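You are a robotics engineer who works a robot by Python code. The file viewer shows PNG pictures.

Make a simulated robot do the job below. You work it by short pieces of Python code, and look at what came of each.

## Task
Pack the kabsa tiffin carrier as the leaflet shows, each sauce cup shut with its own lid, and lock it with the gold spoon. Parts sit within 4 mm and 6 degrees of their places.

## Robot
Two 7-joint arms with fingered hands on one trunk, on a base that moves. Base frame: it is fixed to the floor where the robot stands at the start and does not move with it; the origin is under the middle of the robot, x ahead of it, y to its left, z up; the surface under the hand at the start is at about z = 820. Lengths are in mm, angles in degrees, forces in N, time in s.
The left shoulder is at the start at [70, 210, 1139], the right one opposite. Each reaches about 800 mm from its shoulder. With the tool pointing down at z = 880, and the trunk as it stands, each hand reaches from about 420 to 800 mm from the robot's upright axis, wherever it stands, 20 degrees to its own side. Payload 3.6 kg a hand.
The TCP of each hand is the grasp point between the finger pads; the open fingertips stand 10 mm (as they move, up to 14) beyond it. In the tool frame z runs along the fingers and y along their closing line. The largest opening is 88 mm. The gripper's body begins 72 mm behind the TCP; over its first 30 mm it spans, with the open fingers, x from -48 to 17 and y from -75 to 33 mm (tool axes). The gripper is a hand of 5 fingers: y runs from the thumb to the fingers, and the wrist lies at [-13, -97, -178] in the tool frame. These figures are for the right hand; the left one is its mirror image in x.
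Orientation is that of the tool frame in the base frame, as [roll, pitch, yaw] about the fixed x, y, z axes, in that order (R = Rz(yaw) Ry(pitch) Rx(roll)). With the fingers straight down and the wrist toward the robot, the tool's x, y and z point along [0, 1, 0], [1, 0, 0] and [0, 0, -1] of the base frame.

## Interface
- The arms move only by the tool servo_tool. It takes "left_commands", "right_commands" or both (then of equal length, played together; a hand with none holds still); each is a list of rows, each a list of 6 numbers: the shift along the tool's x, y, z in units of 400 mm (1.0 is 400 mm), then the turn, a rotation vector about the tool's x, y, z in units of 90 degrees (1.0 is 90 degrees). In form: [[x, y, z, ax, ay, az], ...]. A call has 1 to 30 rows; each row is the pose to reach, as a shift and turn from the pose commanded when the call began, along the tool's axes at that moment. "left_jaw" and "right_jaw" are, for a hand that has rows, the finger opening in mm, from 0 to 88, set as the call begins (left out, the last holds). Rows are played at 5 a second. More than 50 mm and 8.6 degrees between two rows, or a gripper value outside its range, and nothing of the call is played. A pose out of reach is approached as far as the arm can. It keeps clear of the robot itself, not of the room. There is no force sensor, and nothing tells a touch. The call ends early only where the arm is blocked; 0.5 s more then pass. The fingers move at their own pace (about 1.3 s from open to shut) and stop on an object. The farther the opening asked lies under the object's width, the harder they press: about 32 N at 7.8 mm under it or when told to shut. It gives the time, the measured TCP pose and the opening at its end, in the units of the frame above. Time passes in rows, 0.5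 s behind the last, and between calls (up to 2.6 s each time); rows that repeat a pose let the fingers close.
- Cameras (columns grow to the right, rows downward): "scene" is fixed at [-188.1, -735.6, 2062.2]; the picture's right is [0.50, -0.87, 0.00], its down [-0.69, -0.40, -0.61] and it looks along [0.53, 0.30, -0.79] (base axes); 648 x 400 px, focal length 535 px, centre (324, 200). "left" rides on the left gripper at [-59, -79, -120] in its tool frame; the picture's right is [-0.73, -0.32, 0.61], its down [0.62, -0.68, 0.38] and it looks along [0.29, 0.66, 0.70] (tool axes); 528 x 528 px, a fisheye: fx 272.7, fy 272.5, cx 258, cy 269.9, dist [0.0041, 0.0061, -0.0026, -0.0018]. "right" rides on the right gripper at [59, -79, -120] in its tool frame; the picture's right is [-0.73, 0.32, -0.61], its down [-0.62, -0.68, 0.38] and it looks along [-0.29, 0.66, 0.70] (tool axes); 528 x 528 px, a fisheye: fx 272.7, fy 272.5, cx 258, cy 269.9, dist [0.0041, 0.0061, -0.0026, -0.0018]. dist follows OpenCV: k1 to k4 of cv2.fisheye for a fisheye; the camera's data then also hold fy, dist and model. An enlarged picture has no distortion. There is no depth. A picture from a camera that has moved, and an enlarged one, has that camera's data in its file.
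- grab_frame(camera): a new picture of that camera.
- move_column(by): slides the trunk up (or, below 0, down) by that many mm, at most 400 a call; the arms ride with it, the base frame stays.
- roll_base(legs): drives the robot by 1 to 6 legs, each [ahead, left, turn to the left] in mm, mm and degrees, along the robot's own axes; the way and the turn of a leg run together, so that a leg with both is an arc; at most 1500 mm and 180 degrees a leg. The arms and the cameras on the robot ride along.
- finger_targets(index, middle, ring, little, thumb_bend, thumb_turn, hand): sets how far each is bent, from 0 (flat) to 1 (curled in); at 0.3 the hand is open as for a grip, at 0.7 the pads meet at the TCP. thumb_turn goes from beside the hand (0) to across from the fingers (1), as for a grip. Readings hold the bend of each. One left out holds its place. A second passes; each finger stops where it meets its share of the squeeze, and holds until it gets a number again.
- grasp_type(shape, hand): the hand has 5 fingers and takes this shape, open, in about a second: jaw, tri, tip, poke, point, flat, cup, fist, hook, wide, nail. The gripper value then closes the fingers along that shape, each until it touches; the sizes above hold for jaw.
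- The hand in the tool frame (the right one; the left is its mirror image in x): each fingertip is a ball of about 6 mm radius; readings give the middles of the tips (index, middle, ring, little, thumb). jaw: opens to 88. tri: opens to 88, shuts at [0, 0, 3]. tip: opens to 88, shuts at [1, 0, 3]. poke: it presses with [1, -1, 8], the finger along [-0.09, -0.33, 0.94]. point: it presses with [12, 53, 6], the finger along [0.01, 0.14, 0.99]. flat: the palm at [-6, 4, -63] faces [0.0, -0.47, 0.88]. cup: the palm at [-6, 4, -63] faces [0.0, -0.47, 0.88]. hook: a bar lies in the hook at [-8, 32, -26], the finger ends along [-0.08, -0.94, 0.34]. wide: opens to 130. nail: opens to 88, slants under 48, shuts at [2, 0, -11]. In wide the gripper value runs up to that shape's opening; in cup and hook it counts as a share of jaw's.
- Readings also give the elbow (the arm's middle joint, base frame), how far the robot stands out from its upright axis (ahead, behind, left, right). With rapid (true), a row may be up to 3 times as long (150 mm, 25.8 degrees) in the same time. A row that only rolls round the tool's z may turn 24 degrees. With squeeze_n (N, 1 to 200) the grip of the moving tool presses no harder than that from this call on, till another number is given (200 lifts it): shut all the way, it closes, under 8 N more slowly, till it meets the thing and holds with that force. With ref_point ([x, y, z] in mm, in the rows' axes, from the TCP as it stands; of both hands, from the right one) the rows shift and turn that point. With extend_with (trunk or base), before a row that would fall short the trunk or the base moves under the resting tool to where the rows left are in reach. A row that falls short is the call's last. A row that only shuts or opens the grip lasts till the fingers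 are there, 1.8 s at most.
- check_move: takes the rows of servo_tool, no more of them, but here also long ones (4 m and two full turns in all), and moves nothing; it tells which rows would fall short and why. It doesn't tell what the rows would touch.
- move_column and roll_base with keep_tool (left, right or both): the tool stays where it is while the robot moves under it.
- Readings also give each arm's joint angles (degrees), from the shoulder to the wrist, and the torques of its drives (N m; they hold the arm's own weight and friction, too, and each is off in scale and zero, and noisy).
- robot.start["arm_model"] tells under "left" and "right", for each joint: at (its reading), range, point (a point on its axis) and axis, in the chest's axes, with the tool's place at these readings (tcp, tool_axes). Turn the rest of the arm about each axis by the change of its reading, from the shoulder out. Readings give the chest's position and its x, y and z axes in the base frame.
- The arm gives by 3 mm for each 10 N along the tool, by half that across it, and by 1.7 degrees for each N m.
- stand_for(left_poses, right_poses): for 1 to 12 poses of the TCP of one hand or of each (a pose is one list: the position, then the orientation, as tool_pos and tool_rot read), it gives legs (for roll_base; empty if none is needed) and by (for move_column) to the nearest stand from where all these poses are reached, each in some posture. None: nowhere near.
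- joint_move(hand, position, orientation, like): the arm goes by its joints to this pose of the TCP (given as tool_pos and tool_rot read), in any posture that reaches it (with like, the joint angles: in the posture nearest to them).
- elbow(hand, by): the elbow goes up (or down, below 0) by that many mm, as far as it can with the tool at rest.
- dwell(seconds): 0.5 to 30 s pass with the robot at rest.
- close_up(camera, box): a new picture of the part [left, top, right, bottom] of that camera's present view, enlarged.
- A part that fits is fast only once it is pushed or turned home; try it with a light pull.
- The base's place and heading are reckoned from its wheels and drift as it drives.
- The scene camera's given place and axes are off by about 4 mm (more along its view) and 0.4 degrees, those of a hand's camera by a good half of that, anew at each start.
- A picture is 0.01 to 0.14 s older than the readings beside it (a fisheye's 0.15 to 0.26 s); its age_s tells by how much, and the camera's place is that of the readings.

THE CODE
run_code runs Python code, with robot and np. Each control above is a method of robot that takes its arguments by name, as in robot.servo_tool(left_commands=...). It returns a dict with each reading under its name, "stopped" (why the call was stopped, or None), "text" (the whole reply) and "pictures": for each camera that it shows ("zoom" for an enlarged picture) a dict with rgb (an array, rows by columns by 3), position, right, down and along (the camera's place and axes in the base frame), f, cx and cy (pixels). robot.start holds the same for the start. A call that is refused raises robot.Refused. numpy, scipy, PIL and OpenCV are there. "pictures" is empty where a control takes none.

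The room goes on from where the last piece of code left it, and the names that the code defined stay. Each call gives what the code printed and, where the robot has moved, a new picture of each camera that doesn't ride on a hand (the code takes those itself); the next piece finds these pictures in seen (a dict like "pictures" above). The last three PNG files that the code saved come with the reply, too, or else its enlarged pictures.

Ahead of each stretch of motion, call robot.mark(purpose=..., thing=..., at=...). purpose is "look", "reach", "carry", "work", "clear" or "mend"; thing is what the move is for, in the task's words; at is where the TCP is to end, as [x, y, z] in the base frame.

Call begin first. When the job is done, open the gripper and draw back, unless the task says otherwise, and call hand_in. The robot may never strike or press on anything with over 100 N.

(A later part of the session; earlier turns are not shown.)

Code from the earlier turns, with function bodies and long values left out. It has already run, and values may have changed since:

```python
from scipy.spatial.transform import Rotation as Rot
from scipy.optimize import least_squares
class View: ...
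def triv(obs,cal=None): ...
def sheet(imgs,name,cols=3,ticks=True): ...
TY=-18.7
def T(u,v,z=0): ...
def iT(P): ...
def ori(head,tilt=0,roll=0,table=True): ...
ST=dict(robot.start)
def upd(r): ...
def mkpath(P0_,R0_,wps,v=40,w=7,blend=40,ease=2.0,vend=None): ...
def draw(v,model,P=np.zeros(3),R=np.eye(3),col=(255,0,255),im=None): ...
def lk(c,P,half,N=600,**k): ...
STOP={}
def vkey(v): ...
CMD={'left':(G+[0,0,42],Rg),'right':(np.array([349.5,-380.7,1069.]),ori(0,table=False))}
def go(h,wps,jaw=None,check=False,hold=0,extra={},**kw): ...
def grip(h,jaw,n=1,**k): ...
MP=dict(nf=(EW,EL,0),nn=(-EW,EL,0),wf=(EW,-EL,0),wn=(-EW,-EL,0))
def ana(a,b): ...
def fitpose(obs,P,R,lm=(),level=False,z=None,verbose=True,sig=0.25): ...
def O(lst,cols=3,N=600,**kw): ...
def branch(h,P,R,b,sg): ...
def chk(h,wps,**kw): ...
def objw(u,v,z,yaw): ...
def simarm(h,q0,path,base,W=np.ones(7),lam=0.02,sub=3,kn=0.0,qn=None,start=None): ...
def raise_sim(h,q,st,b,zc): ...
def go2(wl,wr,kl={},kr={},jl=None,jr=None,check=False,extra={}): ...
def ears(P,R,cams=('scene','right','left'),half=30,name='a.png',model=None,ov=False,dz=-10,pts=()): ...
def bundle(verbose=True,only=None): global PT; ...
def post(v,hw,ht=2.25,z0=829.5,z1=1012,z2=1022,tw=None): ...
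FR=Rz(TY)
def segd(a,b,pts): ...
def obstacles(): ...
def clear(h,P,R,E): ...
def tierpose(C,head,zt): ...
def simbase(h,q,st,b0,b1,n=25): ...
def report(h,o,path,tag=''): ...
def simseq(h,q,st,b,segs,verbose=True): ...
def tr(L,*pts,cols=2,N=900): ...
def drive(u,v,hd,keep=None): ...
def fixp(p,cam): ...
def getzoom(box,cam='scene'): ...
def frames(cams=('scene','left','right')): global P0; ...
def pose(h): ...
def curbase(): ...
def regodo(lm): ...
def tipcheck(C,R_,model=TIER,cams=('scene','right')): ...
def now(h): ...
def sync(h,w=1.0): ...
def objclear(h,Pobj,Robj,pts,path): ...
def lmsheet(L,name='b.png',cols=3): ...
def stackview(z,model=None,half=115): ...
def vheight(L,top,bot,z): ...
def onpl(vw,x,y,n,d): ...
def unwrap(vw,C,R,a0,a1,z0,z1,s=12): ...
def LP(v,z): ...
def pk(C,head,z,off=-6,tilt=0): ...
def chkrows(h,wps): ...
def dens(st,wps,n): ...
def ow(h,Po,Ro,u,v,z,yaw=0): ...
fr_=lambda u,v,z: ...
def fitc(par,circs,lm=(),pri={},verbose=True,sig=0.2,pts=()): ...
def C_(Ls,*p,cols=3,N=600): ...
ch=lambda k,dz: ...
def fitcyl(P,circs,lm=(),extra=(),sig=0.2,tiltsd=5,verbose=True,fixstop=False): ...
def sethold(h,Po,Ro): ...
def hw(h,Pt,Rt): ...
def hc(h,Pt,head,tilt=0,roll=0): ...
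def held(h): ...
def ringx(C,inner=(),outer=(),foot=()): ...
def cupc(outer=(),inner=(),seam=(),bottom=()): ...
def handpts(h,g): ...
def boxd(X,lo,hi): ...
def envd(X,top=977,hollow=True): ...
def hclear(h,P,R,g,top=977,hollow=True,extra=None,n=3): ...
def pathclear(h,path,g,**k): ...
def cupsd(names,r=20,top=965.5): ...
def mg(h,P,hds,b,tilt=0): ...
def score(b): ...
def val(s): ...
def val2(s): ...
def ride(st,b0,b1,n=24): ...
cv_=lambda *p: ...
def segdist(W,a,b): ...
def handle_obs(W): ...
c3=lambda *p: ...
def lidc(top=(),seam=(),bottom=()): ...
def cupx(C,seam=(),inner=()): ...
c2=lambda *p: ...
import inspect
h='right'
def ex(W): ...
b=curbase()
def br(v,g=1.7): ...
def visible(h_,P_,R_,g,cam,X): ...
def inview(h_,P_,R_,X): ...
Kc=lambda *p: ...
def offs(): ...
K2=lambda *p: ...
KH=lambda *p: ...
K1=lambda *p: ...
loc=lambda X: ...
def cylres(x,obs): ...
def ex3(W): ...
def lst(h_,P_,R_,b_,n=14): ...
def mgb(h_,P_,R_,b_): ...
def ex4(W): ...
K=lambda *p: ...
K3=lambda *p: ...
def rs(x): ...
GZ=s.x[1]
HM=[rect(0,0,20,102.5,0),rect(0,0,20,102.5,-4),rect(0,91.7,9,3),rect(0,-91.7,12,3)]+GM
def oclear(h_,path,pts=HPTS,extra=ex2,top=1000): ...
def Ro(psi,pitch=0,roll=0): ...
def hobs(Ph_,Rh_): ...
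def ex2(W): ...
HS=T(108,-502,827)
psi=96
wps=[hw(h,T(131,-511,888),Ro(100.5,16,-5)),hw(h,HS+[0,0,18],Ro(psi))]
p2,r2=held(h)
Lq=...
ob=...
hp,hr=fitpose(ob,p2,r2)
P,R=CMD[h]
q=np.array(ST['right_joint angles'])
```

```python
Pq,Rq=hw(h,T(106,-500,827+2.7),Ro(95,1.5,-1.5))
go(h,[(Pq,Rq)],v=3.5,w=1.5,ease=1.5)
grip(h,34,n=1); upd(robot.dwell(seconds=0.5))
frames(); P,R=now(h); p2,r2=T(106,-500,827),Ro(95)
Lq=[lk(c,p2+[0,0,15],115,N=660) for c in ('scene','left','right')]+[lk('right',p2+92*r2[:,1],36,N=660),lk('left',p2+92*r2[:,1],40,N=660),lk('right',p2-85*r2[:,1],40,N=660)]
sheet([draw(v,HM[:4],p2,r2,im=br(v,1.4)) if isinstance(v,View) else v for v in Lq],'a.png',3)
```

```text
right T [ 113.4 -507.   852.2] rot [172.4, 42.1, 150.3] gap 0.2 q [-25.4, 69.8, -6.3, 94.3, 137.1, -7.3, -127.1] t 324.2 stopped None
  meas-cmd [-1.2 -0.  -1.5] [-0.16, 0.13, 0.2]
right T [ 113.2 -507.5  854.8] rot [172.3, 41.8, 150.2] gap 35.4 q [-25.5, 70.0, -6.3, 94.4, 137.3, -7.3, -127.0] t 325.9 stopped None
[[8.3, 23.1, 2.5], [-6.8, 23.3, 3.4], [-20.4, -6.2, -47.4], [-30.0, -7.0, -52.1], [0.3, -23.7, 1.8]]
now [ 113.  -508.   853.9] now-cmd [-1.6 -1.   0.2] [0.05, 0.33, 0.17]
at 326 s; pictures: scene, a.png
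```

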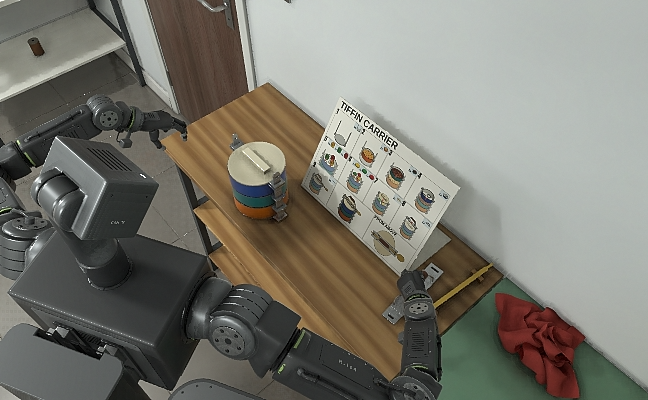

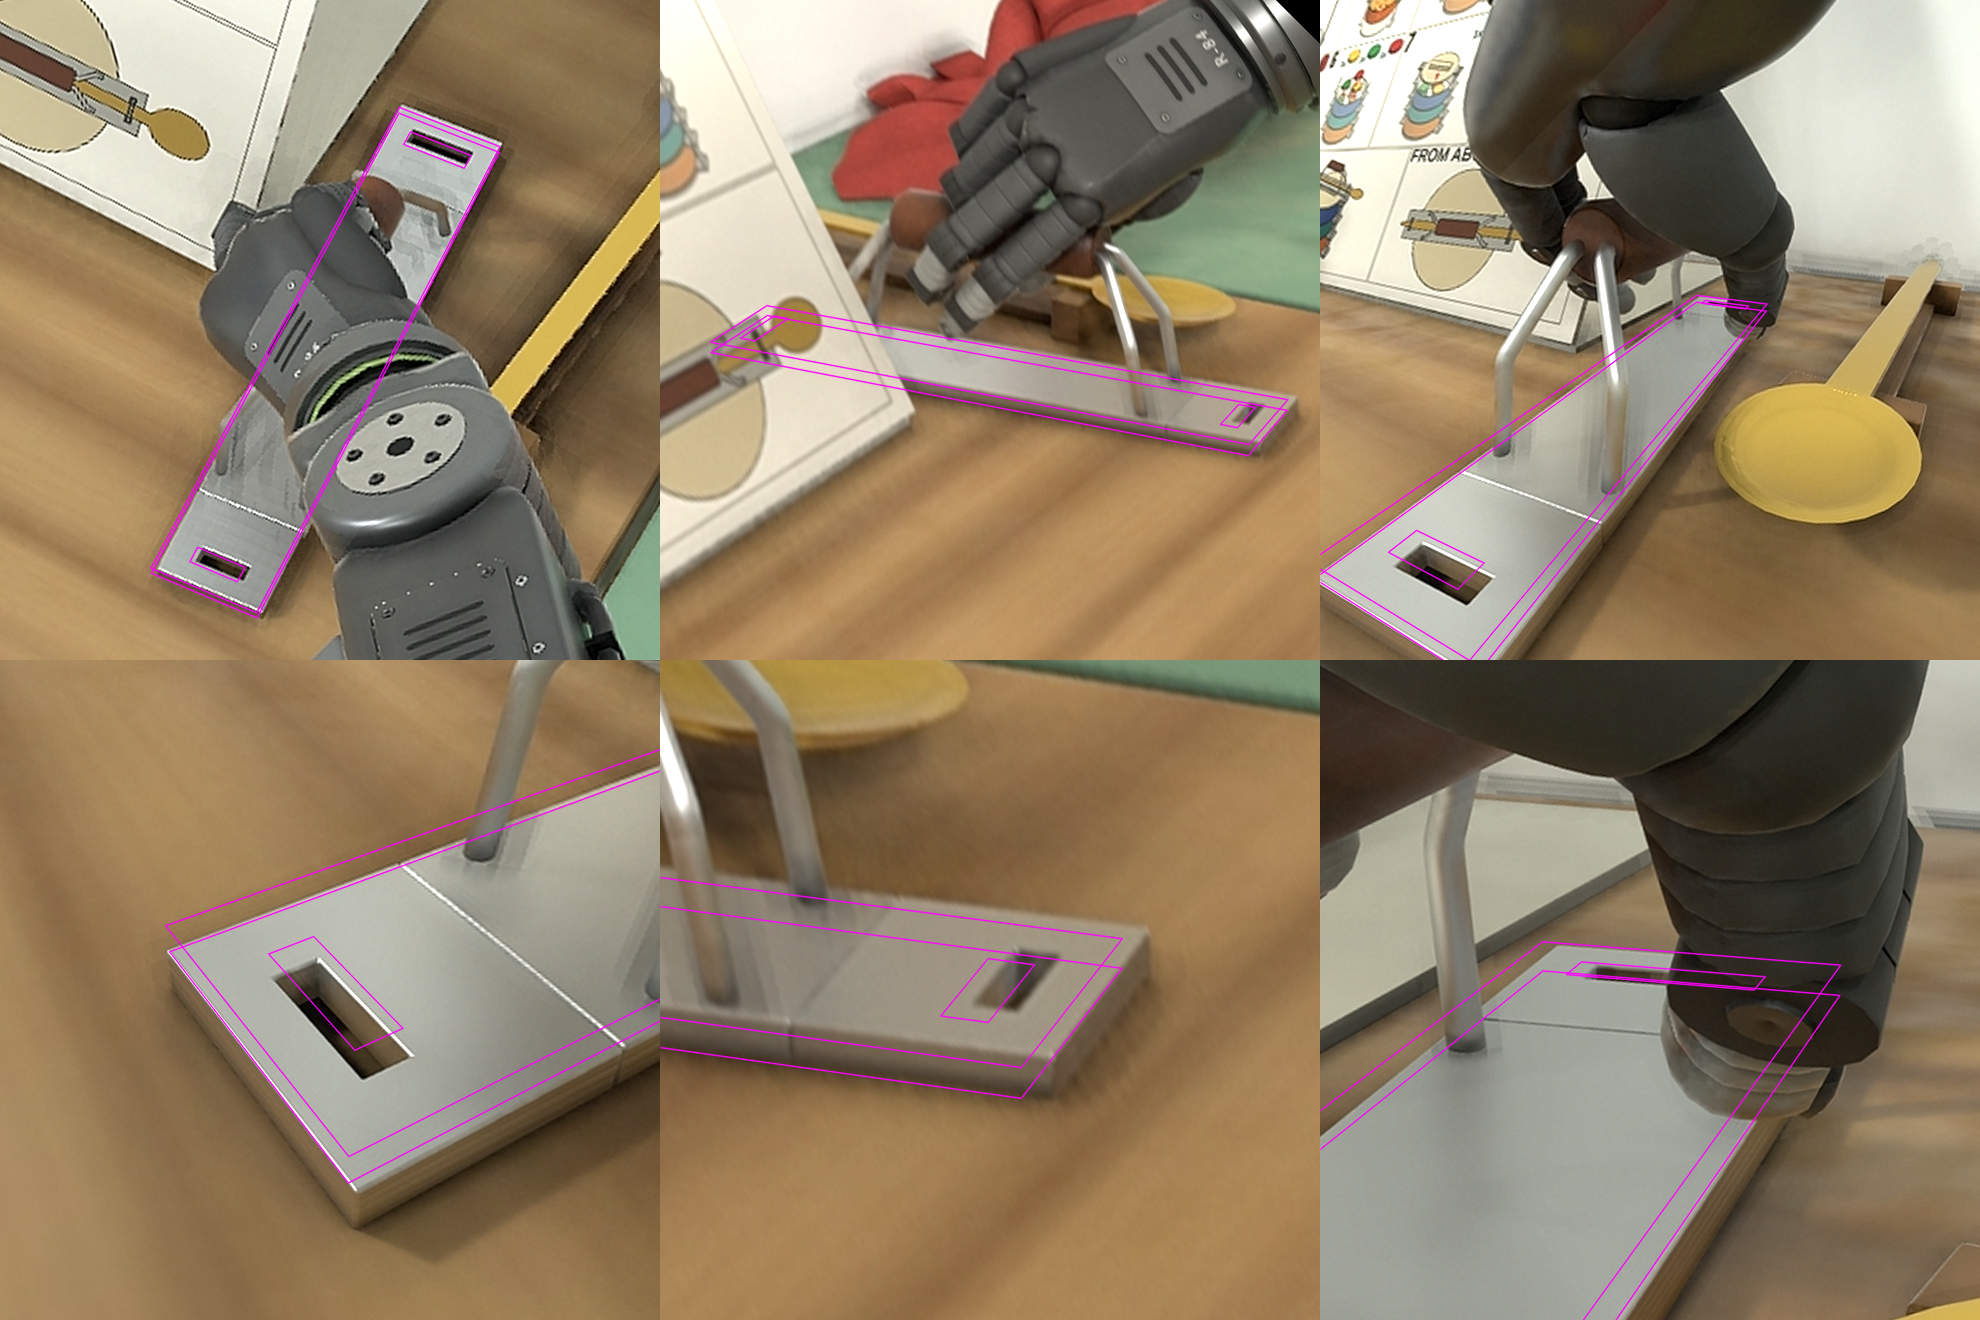

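```python
ob=O(Lq,N=660,hnf=[(155,565),(168,952),(1054,1059)],hnn=[(265,612),(357,1190),(1147,929)],hwf=[(402,105),(1556,948)],hwn=[(503,147)],s_nfo=[(273,978)],s_nfi=[(320,959)],s_nni=[(413,1056)],s_nno=[(363,1078)])
HP2,HR2=fitpose(ob,p2,r2,level=True,z=827.)
kR=vkey(Lq[2]); dR=STOP[kR][:3].copy(); Ptrue=P+dR; print('true tcp',iT(Ptrue))
psi=np.degrees(np.arctan2(HR2[1,0],HR2[0,0]))-TY
G2=HP2+[0,0,GZ]-dR; Rn=ori(psi,0,0); Pn=G2-1.2*Rn[:,2]+0.5*Rn[:,1]
sync(h,0.5); P,R=CMD[h]; fo=hobs(HP2-dR,HR2)
Rm=Rot.from_rotvec(0.3*Rot.from_matrix(Rn@R.T).as_rotvec()).as_matrix()@R
wps=[(G2-np.array([-4,2,-11])@Rm.T,Rm),(Pn,Rn)]
path=mkpath(P,R,wps,v=3,w=2,blend=8)
for i in range(0,len(path),3): print(i,np.round((G2-path[i][0])@path[i][1],1),hclear(h,*path[i],35,extra=fo,n=3))
print(chk(h,wps,v=6,w=4,blend=8)); o=simarm(h,np.array(ST['right_joint angles']),path,b,start=(P,R)); print([x[0].round() for x in o[::6]])
```

```text
pose [ 107.1 -501.4  827. ] roll,pitch,yaw [0.0, 0.0, 95.24] sd [0.14, 0.12, 50.0, 50.0, 50.0, 0.06] 
 res [0.6, 0.9, 0.1, -0.4, -0.4, -0.1, -0.8, -0.0, 0.2, 0.1, 0.3, 0.1, 0.1, 0.3, -0.0, 0.2, 0.1, -0.8, 0.1, -0.0, -0.1, 0.0, -0.1, -0.1, 0.0, 0.1] [('left', [-0.68, -0.11, 0.92, -0.08, -0.18, -0.07]), ('right', [1.39, 0.24, 2.16, 0.0, -0.03, 0.07])]
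true tcp [ 114.2 -507.3  856. ]
now [ 113.  -508.   853.9] now-cmd [-1.6 -1.   0.2] [0.05, 0.33, 0.17]
0 [ -7.6   6.4 -20.8] [(-1.6, 'grip', 'ring'), (12.8, 'spoon', 'thumb'), (18.6, 'leaf', 'mid')]
3 [ -5.6   4.5 -16.8] [(1.5, 'grip', 'ring'), (16.7, 'spoon', 'thumb'), (19.9, 'leaf', 'mid')]
6 [ -4.1   3.2 -14. ] [(3.7, 'grip', 'ring'), (19.7, 'spoon', 'thumb'), (20.6, 'leaf', 'mid')]
9 [ -2.7   2.2 -11.3] [(5.7, 'grip', 'ring'), (21.5, 'leaf', 'mid'), (22.5, 'spoon', 'thumb')]
12 [-1.4  1.3 -8.4] [(6.6, 'grip', 'mid'), (22.5, 'leaf', 'mid'), (25.6, 'spoon', 'thumb')]
15 [-0.4  0.6 -5.2] [(6.8, 'grip', 'mid'), (23.7, 'leaf', 'mid'), (26.3, 'wire', 'ring')]
18 [ 0.1  0.2 -2.8] [(7.1, 'grip', 'mid'), (24.1, 'leaf', 'lit'), (25.4, 'wire', 'ring')]
21 [ 0.2 -0.2 -0.4] [(7.2, 'grip', 'thumb'), (20.4, 'leaf', 'lit'), (24.4, 'wire', 'ring')]
24 [ 0.  -0.5  1.2] [(6.8, 'grip', 'thumb'), (18.1, 'leaf', 'lit'), (23.6, 'wire', 'ring')]
every row is in reach
[array([ -25.,   71.,   -7.,   95.,  138.,   -7., -126.]), array([ -11.,   81.,  -24.,   93.,  137.,  -14., -113.]), array([  5.,  80., -33.,  87., 125., -31., -96.]), array([ 17.,  74., -36.,  79., 118., -51., -89.]), array([ 27.,  69., -39.,  69., 114., -67., -86.])]
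at 326 s; pictures: scene
```

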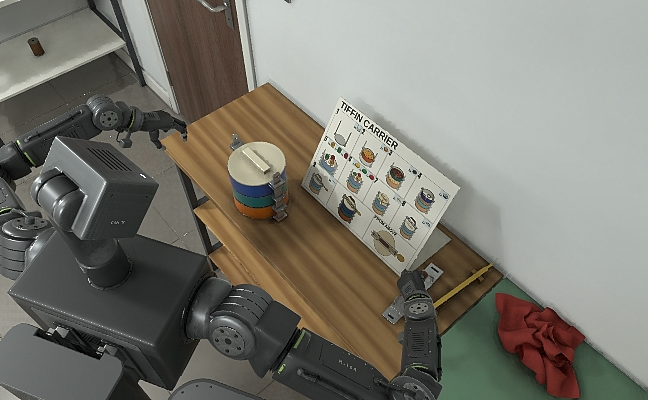

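```python
robot.mark(purpose='mend',thing='handle',at=Pn.tolist())
go(h,wps,v=5,w=3.5,blend=8,ease=2.5,hold=1)
frames(); P,R=now(h); G2t=HP2+[0,0,GZ]
Lq=[lk(c,G2t,50,N=660) for c in ('scene','left','right')]+[lk('right',HP2+92*HR2[:,1],34,N=660),lk('left',HP2+92*HR2[:,1],40,N=660),lk('right',HP2-88*HR2[:,1],36,N=660)]
sheet([br(v,1.4) for v in Lq],'a.png',3); print(ST['right_fingertips'])
```

```text
right T [ 106.9 -502.4  876.7] rot [179.9, 0.2, 166.7] gap 35.4 q [26.1, 68.5, -37.9, 69.1, 113.7, -67.1, -86.6] t 330.0 stopped None
  meas-cmd [ 1.  -0.8  0. ] [0.12, -0.19, 0.1]
now [ 105.5 -501.2  878.2] now-cmd [-0.3  0.3  1.5] [0.18, -0.16, 0.15]
[[8.3, 23.1, 2.5], [-6.8, 23.3, 3.4], [-21.1, -5.8, -47.1], [-30.0, -7.0, -52.1], [0.3, -23.7, 1.8]]
at 330 s; pictures: scene, a.png
```

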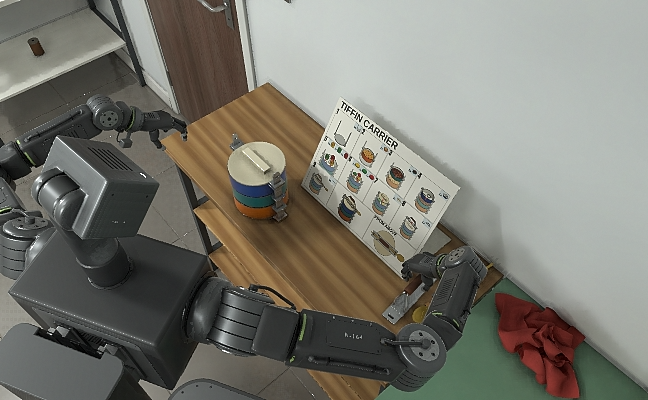

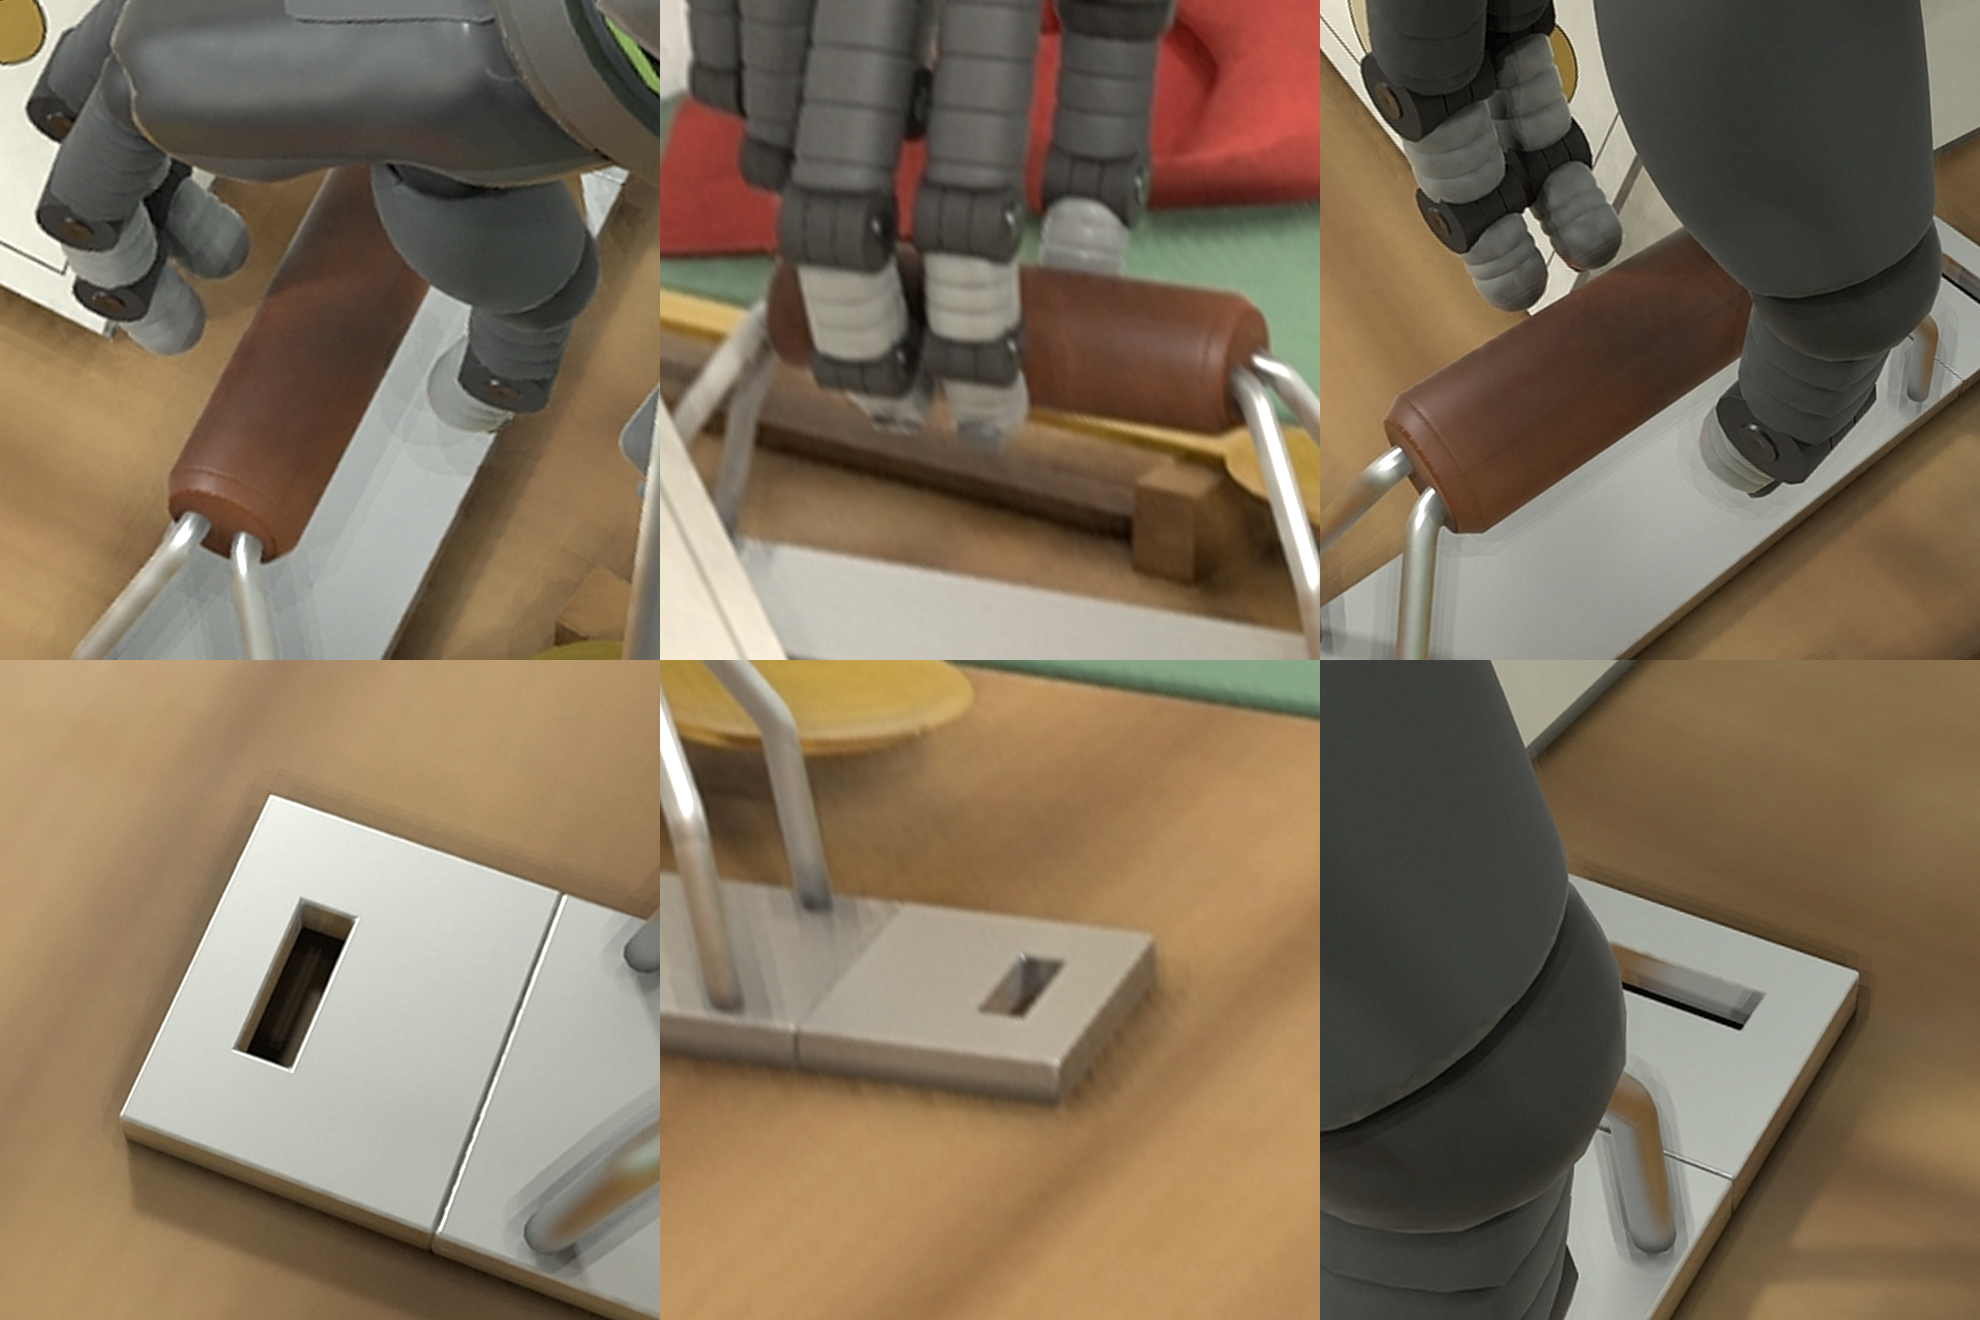

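```python
ob=O(Lq,N=660,hnf=[(271,795),(1058,1064)],hnn=[(121,1113),(1152,934)],hwn=[(1859,973)],s_nfo=[(301,898)],s_nfi=[(360,917)],s_nni=[(293,1072)],s_nno=[(232,1050)],s_wno=[(1765,993)],s_wni=[(1742,1029)])
lmk=[(HP2+HR2@np.array(MP[m],float),o) for m,o in ob]
gob2=K((176,463),(255,315),(328,175),(303,533),(365,412),(425,295),(1030,266),(1130,279),(1230,293),(1040,409),(1130,421),(1220,432),(1402,398),(1540,315),(1680,230),(1490,530),(1620,445),(1735,372))
def cylres2(x,obs):
    out=[]
    for v,a,b_ in obs:
        o,d=v.ray(a,b_); C=HP2+HR2@[x[0],0,x[1]]; n=np.cross(d,HR2[:,1]); out.append(abs((C-o)@n)/np.linalg.norm(n)-x[2])
    return out
keys=sorted({vkey(o[0]) for _,o in lmk})
def rs(x):
    for i,k in enumerate(keys): STOP[k]=x[3+6*i:9+6*i].copy()
    out=[]
    for X,(v,a_,b_) in lmk: out+=list((v.proj(X).ravel()-[a_,b_])*np.linalg.norm(X-v.pos0)/v.f/.25)
    return np.r_[out,np.array(cylres2(x[:3],gob2))/.25,x[0]/.3,x[3:]/np.tile([1.2,1.2,1.2,.12,.12,.12],len(keys))]
s=least_squares(rs,np.r_[0,51,10,np.zeros(6*len(keys))]); rs(s.x); print(s.x.round(2).tolist(),(s.fun[:-13]*.25).round(1).tolist())
for nm,pp in (('idx',((166,317),(1511,274),(988,405))),('idx2',((166,317),(1511,274))),('mid',((211,240),(1586,234))),('thumb',((467,392),(1741,452)))):
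    X,r=triv(K(*pp)); print(nm,np.round((X-HP2)@HR2-[s.x[0],0,s.x[1]],1),r)
dR=STOP[vkey(Lq[2])]; print('axis in tool',np.round((HP2+HR2@[s.x[0],0,s.x[1]]-P-dR[:3])@R,1))
```

```text
[0.22, 49.75, 10.8, -0.86, 0.05, 1.44, -0.11, -0.13, -0.07, 2.12, 1.11, 3.09, -0.36, -0.09, 0.12] [0.3, -0.1, -0.3, -0.3, -0.1, 0.5, 0.3, -0.1, 0.5, 0.2, 0.2, 0.4, -0.4, 0.4, -0.2, -0.3, 0.4, -0.1, 0.2, 0.4, 0.2, 0.4, 0.4, 0.3, 0.5, -0.2, -0.3, -0.5, -0.5, -0.2, -0.0, 0.1, -0.4, -0.9, -0.1, -0.1, 0.1, 0.1, 0.5, 1.3]
idx [24.3  6.4 -2.2] [0.28, 0.63, 0.36]
idx2 [24.1  6.4 -1.6] [0.44, 0.44]
mid [23.4 -8.2 -1.1] [0.19, 0.19]
thumb [-22.5  -1.   -3.7] [0.17, 0.17]
axis in tool [ 0.2 -1.7  4.5]
at 330 s; pictures: none, as the robot has not moved
```

```python
Xi=HP2+HR2@[24,6.4,49]; Xt=HP2+HR2@[-22.5,-1,48]; Xm=HP2+HR2@[23.4,-8.2,49]
Lt=[lk(c,Xi,20,N=660) for c in ('scene','left','right')]+[lk('scene',Xt,20,N=660),lk('left',Xm,20,N=660),lk('right',Xt,20,N=660)]
sheet([br(v,1.5) for v in Lt],'a.png',3)
```

```text
at 330 s; pictures: a.png
```

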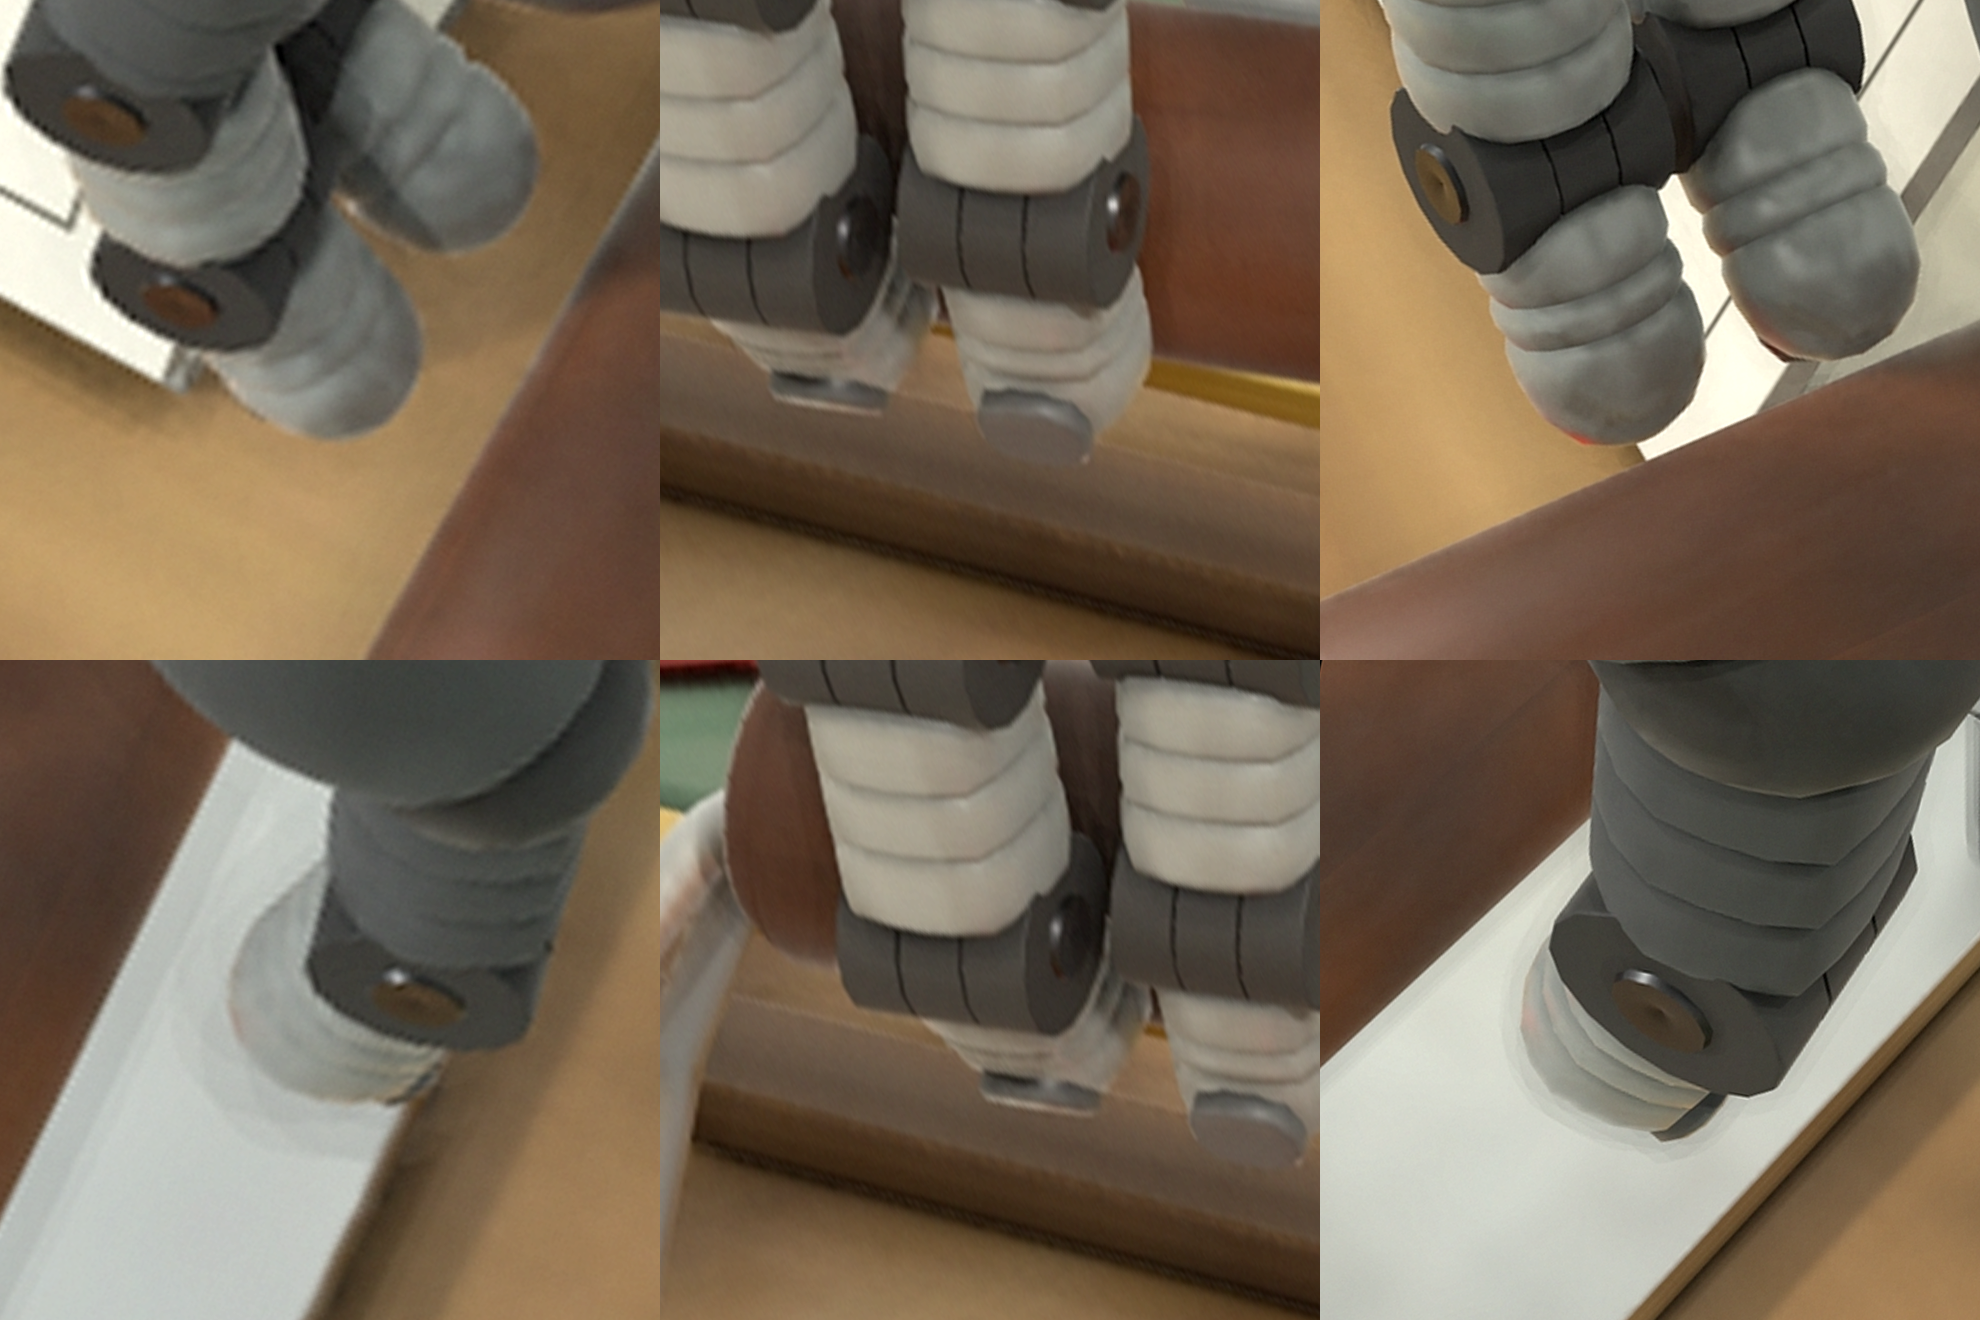

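```python
KT=lambda *p: C_(Lt,*p,N=660)
for nm,pp in (('idx',((328,340),(1052,350),(1605,346))),('idx sl',((328,340),(1052,350))),('idx lr',((1052,350),(1605,346))),('mid',((443,154),(1822,262))),('thumb',((327,1003),(1621,1030)))):
    X,r=triv(KT(*pp)); print(nm,np.round((X-HP2)@HR2-[s.x[0],0,s.x[1]],1),r,'tool',np.round((X-P-dR[:3])@R,1))
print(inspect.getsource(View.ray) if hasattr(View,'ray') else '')
```

```text
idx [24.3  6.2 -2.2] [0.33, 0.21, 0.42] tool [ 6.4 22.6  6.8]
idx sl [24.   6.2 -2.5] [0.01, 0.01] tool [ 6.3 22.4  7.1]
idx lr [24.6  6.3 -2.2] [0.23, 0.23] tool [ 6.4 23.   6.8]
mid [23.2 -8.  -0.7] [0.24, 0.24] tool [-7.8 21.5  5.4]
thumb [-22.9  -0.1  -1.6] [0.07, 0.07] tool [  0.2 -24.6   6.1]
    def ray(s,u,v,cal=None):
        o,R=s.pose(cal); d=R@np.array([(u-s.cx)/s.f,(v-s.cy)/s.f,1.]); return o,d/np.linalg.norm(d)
at 330 s; pictures: none, as the robot has not moved
```

```python
grip(h,17,n=1,squeeze_n=13)
robot.mark(purpose='carry',thing='handle',at=fr_(0,0,1049).tolist())
P,R=CMD[h]; go(h,[(P+[0,0,16],R)],v=4,ease=2,hold=3); print(ST['right_fingertips'])
frames(); P,R=now(h); p2,r2=HP2+[0,0,16],HR2
Lq=[lk(c,p2+[0,0,GZ],50,N=660) for c in ('scene','left','right')]+[lk('right',p2+92*r2[:,1],34,N=660),lk('left',p2+92*r2[:,1],40,N=660),lk('right',p2-88*r2[:,1],36,N=660)]
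sheet([br(v,1.4) for v in Lq],'a.png',3)
```

```text
right T [ 107.  -502.1  876.3] rot [179.9, 0.2, 166.7] gap 19.2 q [26.1, 68.5, -37.9, 69.1, 113.7, -67.0, -86.6] t 331.6 stopped None
[[7.5, 14.6, 2.2], [-7.8, 13.7, 2.5], [-21.3, -5.6, -50.8], [-30.3, -7.4, -55.3], [-0.2, -14.7, 2.0]]
right T [ 105.7 -501.1  893.4] rot [179.9, 0.2, 166.7] gap 18.8 q [26.1, 70.4, -37.3, 71.8, 114.1, -67.4, -84.6] t 334.1 stopped None
  meas-cmd [-0.2  0.5  0.7] [0.12, -0.19, 0.1]
[[7.5, 14.6, 2.2], [-6.7, 14.0, 3.0], [-20.9, -4.2, -54.3], [-31.3, -4.9, -59.1], [-0.4, -15.9, 2.0]]
now [ 106.5 -501.1  891.5] now-cmd [ 0.6  0.5 -1.2] [0.04, -0.15, 0.08]
at 334 s; pictures: scene, a.png
```

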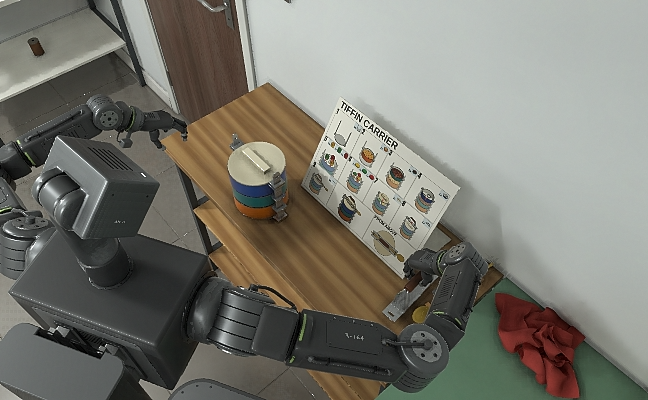

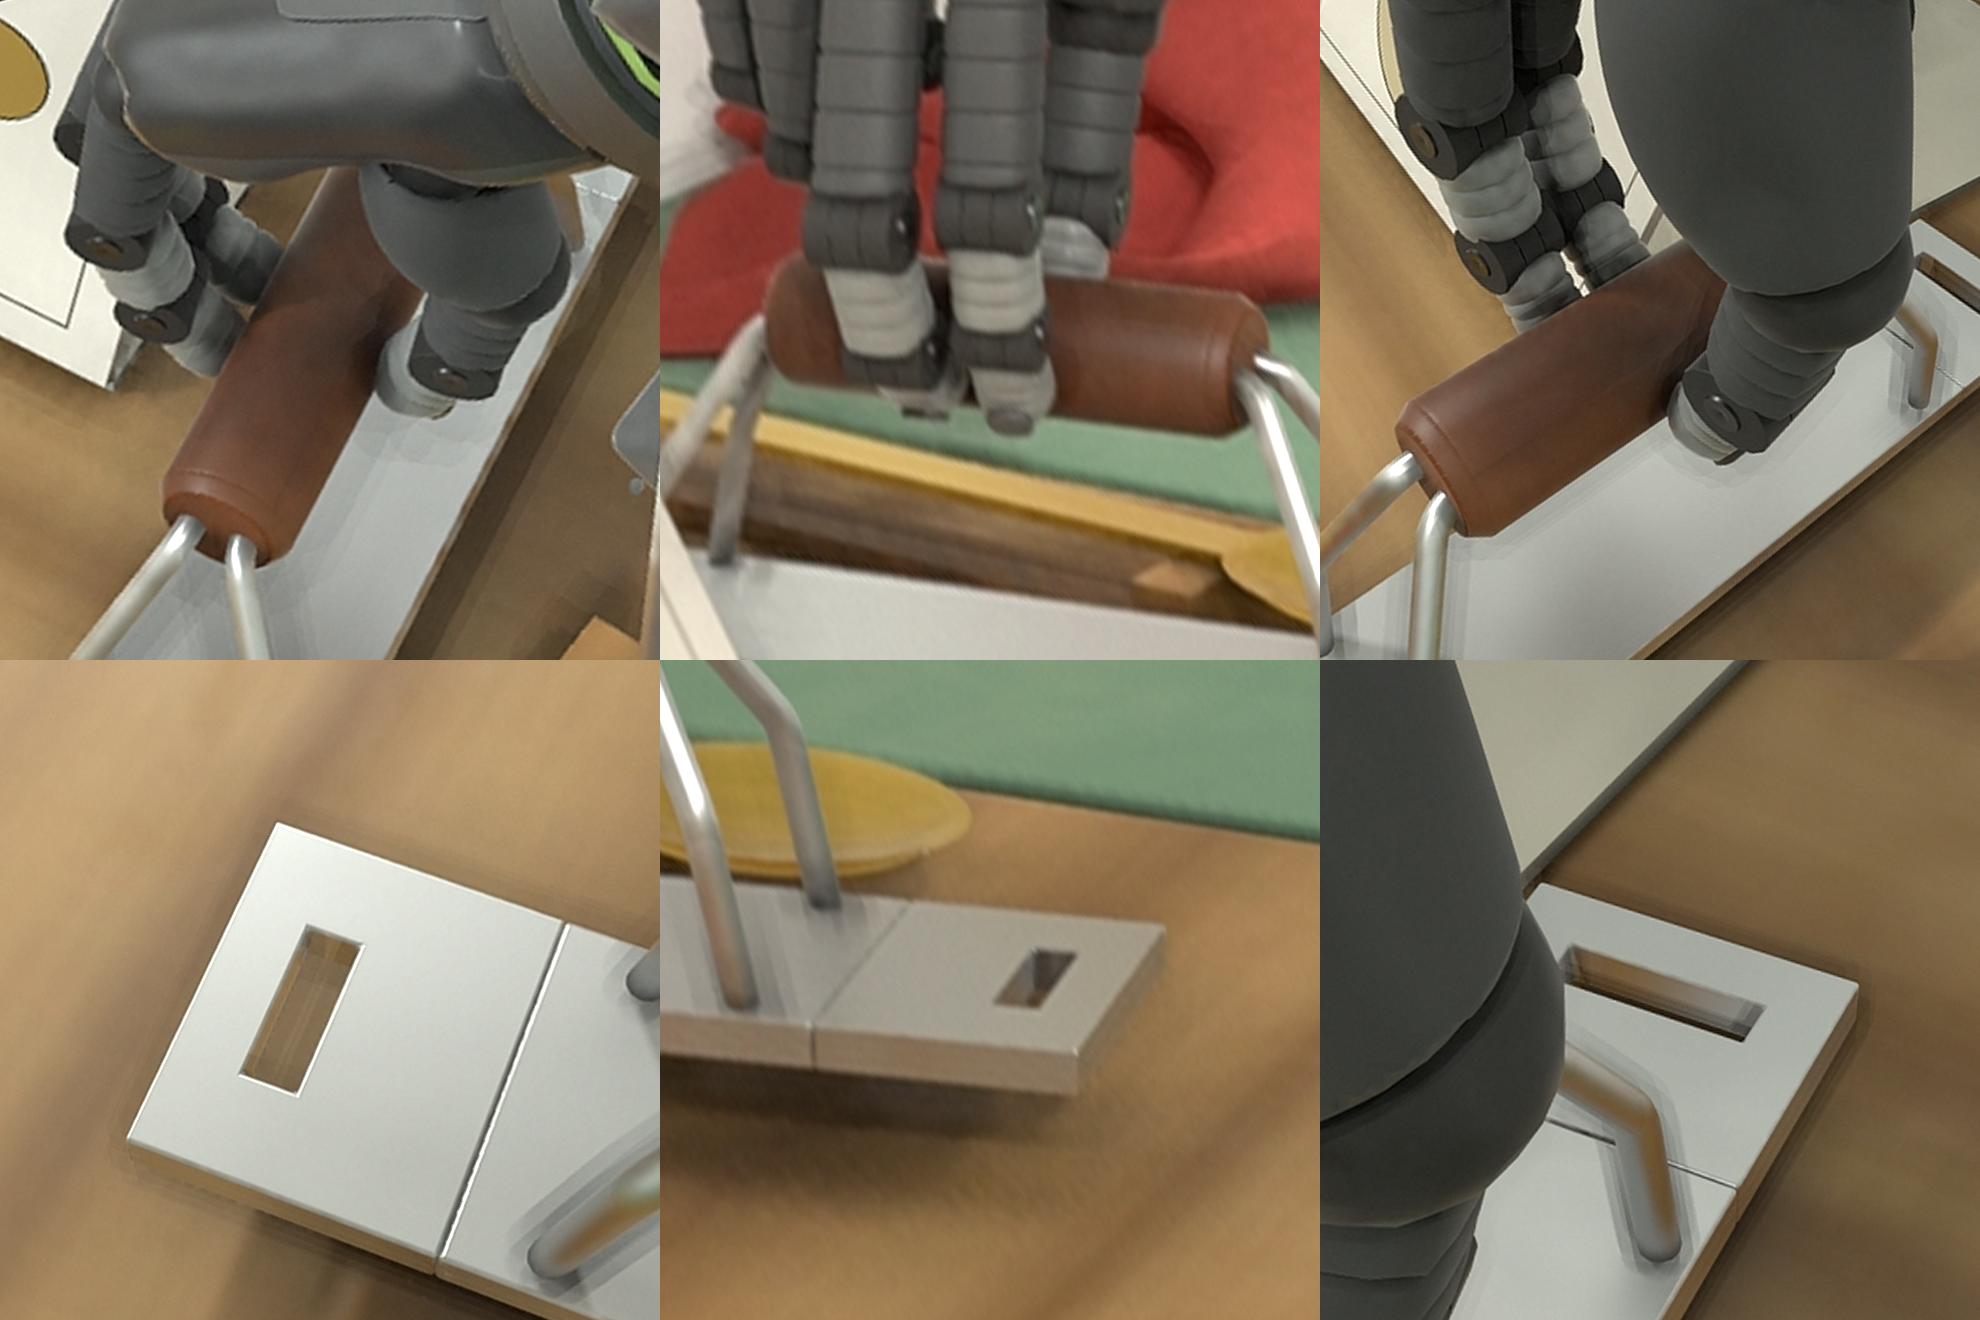

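```python
ob=O(Lq,N=660,hnf=[(277,822),(1076,1050)],hnn=[(127,1138),(1165,924)],hwf=[(1540,883)],hwn=[(1859,985)],s_nfo=[(307,924)],s_nfi=[(365,943)],s_nni=[(298,1096)],s_nno=[(238,1075)],s_wfo=[(1574,945)],s_wno=[(1765,1006)],s_wni=[(1745,1041)])
ob+=[(np.array([0,39.6,49.9]),o) for o in K((217,526))]
hp,hr=fitpose(ob,p2,r2); dR=STOP[vkey(Lq[2])]
print('axis in tool',np.round((hp+hr@[0,0,49.8]-P-dR[:3])@R,1),np.round(hr[:,1]@R,3).tolist(),np.round(hr[:,2]@R,3).tolist())
sync(h,0.4); P,R=CMD[h]; sethold(h,hp-0.6*dR[:3],hr)
Pt,Rt=hw(h,fr_(0,0,1047),FR)
car=[hw(h,T(85,-505,900),Ro(94,1,0)),hw(h,T(35,-450,1020),Ro(72)),hw(h,T(25,-290,1062),Ro(36)),hw(h,T(10,-130,1064),Ro(8)),(Pt+[0,0,10],Rt),(Pt,Rt)]; bl=[30,50,60,60,9]
path=mkpath(P,R,car,v=10,w=2,blend=bl); print(oclear(h,path,top=995)); print(pathclear(h,path,20,extra=ex2))
path=mkpath(P,R,car,v=25,w=4,blend=bl); o=simarm(h,np.array(ST['right_joint angles']),path,b,start=(P,R))
for (p_,r_),x in list(zip(path,o))[::4]: print('  ',iT(p_).round(),x[0].round(),round(x[1],1))
print(chk(h,car+[hw(h,fr_(0,0,998),FR)],v=30,w=5,blend=bl+[1]))
```

```text
pose [ 106.4 -501.   844.4] roll,pitch,yaw [1.49, 1.35, 96.65] sd [0.48, 0.39, 0.66, 0.35, 0.28, 0.15] 
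 res [0.1, -0.5, -0.2, 0.2, -0.3, 0.4, 0.0, -0.3, 0.0, 0.2, 0.2, -0.2, 0.1, 0.2, -0.2, 0.2, 0.0, -0.2, 0.4, -0.2, -0.3, -0.0, 0.1, 0.0, -0.1, 0.0, 0.1, 0.3] [('left', [-1.04, -0.62, 0.75, -0.03, -0.18, -0.23]), ('right', [1.89, -1.18, 0.78, 0.07, 0.08, 0.01])]
axis in tool [ 0.9  2.  -1.9] [0.999, -0.023, -0.029] [-0.028, 0.025, -0.999]
now [ 106.5 -501.1  891.5] now-cmd [ 0.6  0.5 -1.2] [0.04, -0.15, 0.08]
in tool [ 0.8  0.7 48.7] axis [-0.  0. -1.]
[('spoon', (15.0, 0)), ('leaf', (16.2, 11)), ('table', (16.5, 0)), ('leafb', (18.9, 0)), ('npost', (21.1, 70))]
[('leaf', (25.6, 'lit', 0)), ('spoon', (53.1, 'thumb', 0)), ('table', (63.2, 'thumb', 0)), ('leafb', (66.2, 'mid', 0))]
   [ 104. -502.  898.] [ 26.  71. -37.  73. 115. -67. -84.] 0.0
   [  71. -492.  982.] [ 18.  91. -35.  95. 126. -53. -70.] 0.0
   [  40. -451. 1055.] [ 16. 106. -31. 115. 122. -37. -40.] 0.0
   [  29. -383. 1087.] [ -8. 125. -10. 126. 102. -19.  10.] 0.0
   [  24. -308. 1104.] [-21. 139.  10. 128.  70. -26.  72.] 0.0
   [  17. -227. 1111.] [-38. 146.  34. 122.  72. -49.  94.] 0.0
   [   8. -133. 1112.] [-63. 146.  67. 112.  69. -78. 101.] 28.6
   [  -0.  -37. 1108.] [-63. 146.  70. 112.  70. -78. 107.] 111.9
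every row is in reach
at 334 s; pictures: scene
```

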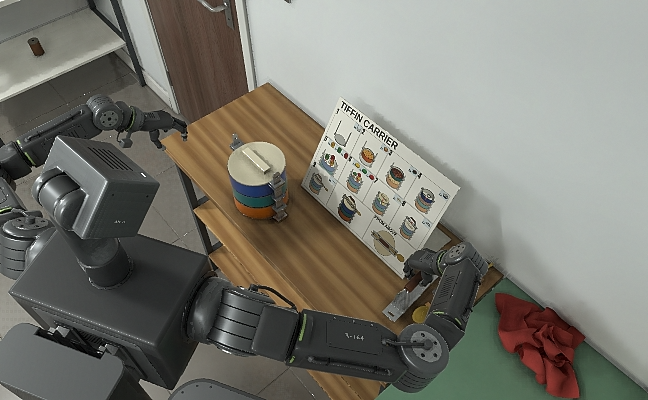

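```python
q=np.array(ST['right_joint angles'])
for car in ([hw(h,T(75,-500,885),Ro(94,1,0)),hw(h,T(15,-410,915),Ro(78)),hw(h,T(35,-265,1000),Ro(52)),hw(h,T(35,-190,1062),Ro(32)),hw(h,T(5,-50,1064),Ro(6)),(Pt+[0,0,9],Rt),(Pt,Rt)],
            [hw(h,T(75,-500,885),Ro(94,1,0)),hw(h,T(20,-400,910),Ro(70)),hw(h,T(45,-270,985),Ro(35)),hw(h,T(45,-215,1060),Ro(20)),hw(h,T(10,-60,1064),Ro(4)),(Pt+[0,0,9],Rt),(Pt,Rt)]):
    bl=[25,50,50,40,50,8]
    path=mkpath(P,R,car,v=10,w=2,blend=bl); print(oclear(h,path,top=995)); print(pathclear(h,path,20,extra=ex2))
    path=mkpath(P,R,car,v=25,w=4,blend=bl); o=simarm(h,q,path,b,start=(P,R))
    for (p_,r_),x in list(zip(path,o))[::3]: print('  ',iT(p_).round(),x[0].round(),round(x[1],1))
    print(chk(h,car+[hw(h,fr_(0,0,998),FR)],v=30,w=5,blend=bl+[1]))
```

```text
[('leaf', (0.0, 10)), ('spoon', (15.2, 0)), ('table', (16.1, 0)), ('leafb', (18.5, 0)), ('npost', (21.1, 66))]
[('leaf', (25.7, 'lit', 0)), ('spoon', (52.8, 'thumb', 0)), ('table', (62.9, 'thumb', 0)), ('leafb', (65.8, 'mid', 0))]
   [ 102. -501.  897.] [ 25.  72. -37.  73. 115. -67. -83.] 0.0
   [  63. -484.  939.] [ 16.  86. -36.  93. 123. -52. -74.] 0.0
   [  27. -426.  960.] [ 15.  90. -37. 112. 107. -37. -42.] 0.0
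   [  20. -364.  991.] [ 22.  81. -33. 121.  79. -47.  -4.] 0.0
   [  29. -302. 1028.] [ 35.  65. -34. 123.  62. -67.  18.] 0.0
   [  33. -249. 1063.] [ 52.  55. -45. 121.  53. -81.  36.] 0.0
   [  32. -200. 1099.] [ 85.  50. -78. 116.  56. -81.  62.] 0.0
   [  23. -144. 1111.] [103.  36. -99. 108.  62. -81.  83.] 0.0
   [   9.  -75. 1112.] [ 111.   17. -109.   93.   71.  -81.   97.] 0.0
   [  -2.  -13. 1107.] [ 112.   -0. -116.   74.   81.  -81.  102.] 0.0
every row is in reach
[('leaf', (0.0, 11)), ('spoon', (15.2, 0)), ('table', (16.1, 0)), ('leafb', (18.5, 0)), ('npost', (21.1, 69))]
[('leaf', (25.7, 'lit', 0)), ('spoon', (52.8, 'thumb', 0)), ('table', (62.9, 'thumb', 0)), ('leafb', (65.9, 'mid', 0))]
   [ 102. -501.  898.] [ 25.  72. -37.  73. 115. -67. -83.] 0.0
   [  67. -486.  937.] [ 16.  85. -36.  92. 123. -52. -74.] 0.0
   [  39. -437.  950.] [ 15.  90. -38. 109. 109. -37. -44.] 0.0
   [  25. -390.  967.] [ 18.  86. -36. 120.  78. -38.  -4.] 0.0
   [  30. -343.  992.] [ 25.  74. -34. 124.  60. -56.  22.] 0.0
   [  38. -296. 1020.] [ 36.  60. -36. 124.  48. -75.  36.] 0.0
   [  43. -252. 1059.] [ 73.  58. -72. 121.  50. -80.  62.] 0.0
   [  40. -205. 1104.] [ 104.   46. -100.  114.   60.  -81.   83.] 0.0
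   [  25. -134. 1111.] [ 111.   28. -109.  103.   68.  -81.   96.] 0.0
   [   8.  -57. 1111.] [ 113.   10. -114.   86.   77.  -81.  103.] 0.0
   [  -4.    2. 1101.] [ 111.   -4. -117.   68.   82.  -81.  102.] 0.0
every row is in reach
at 334 s; pictures: scene
```

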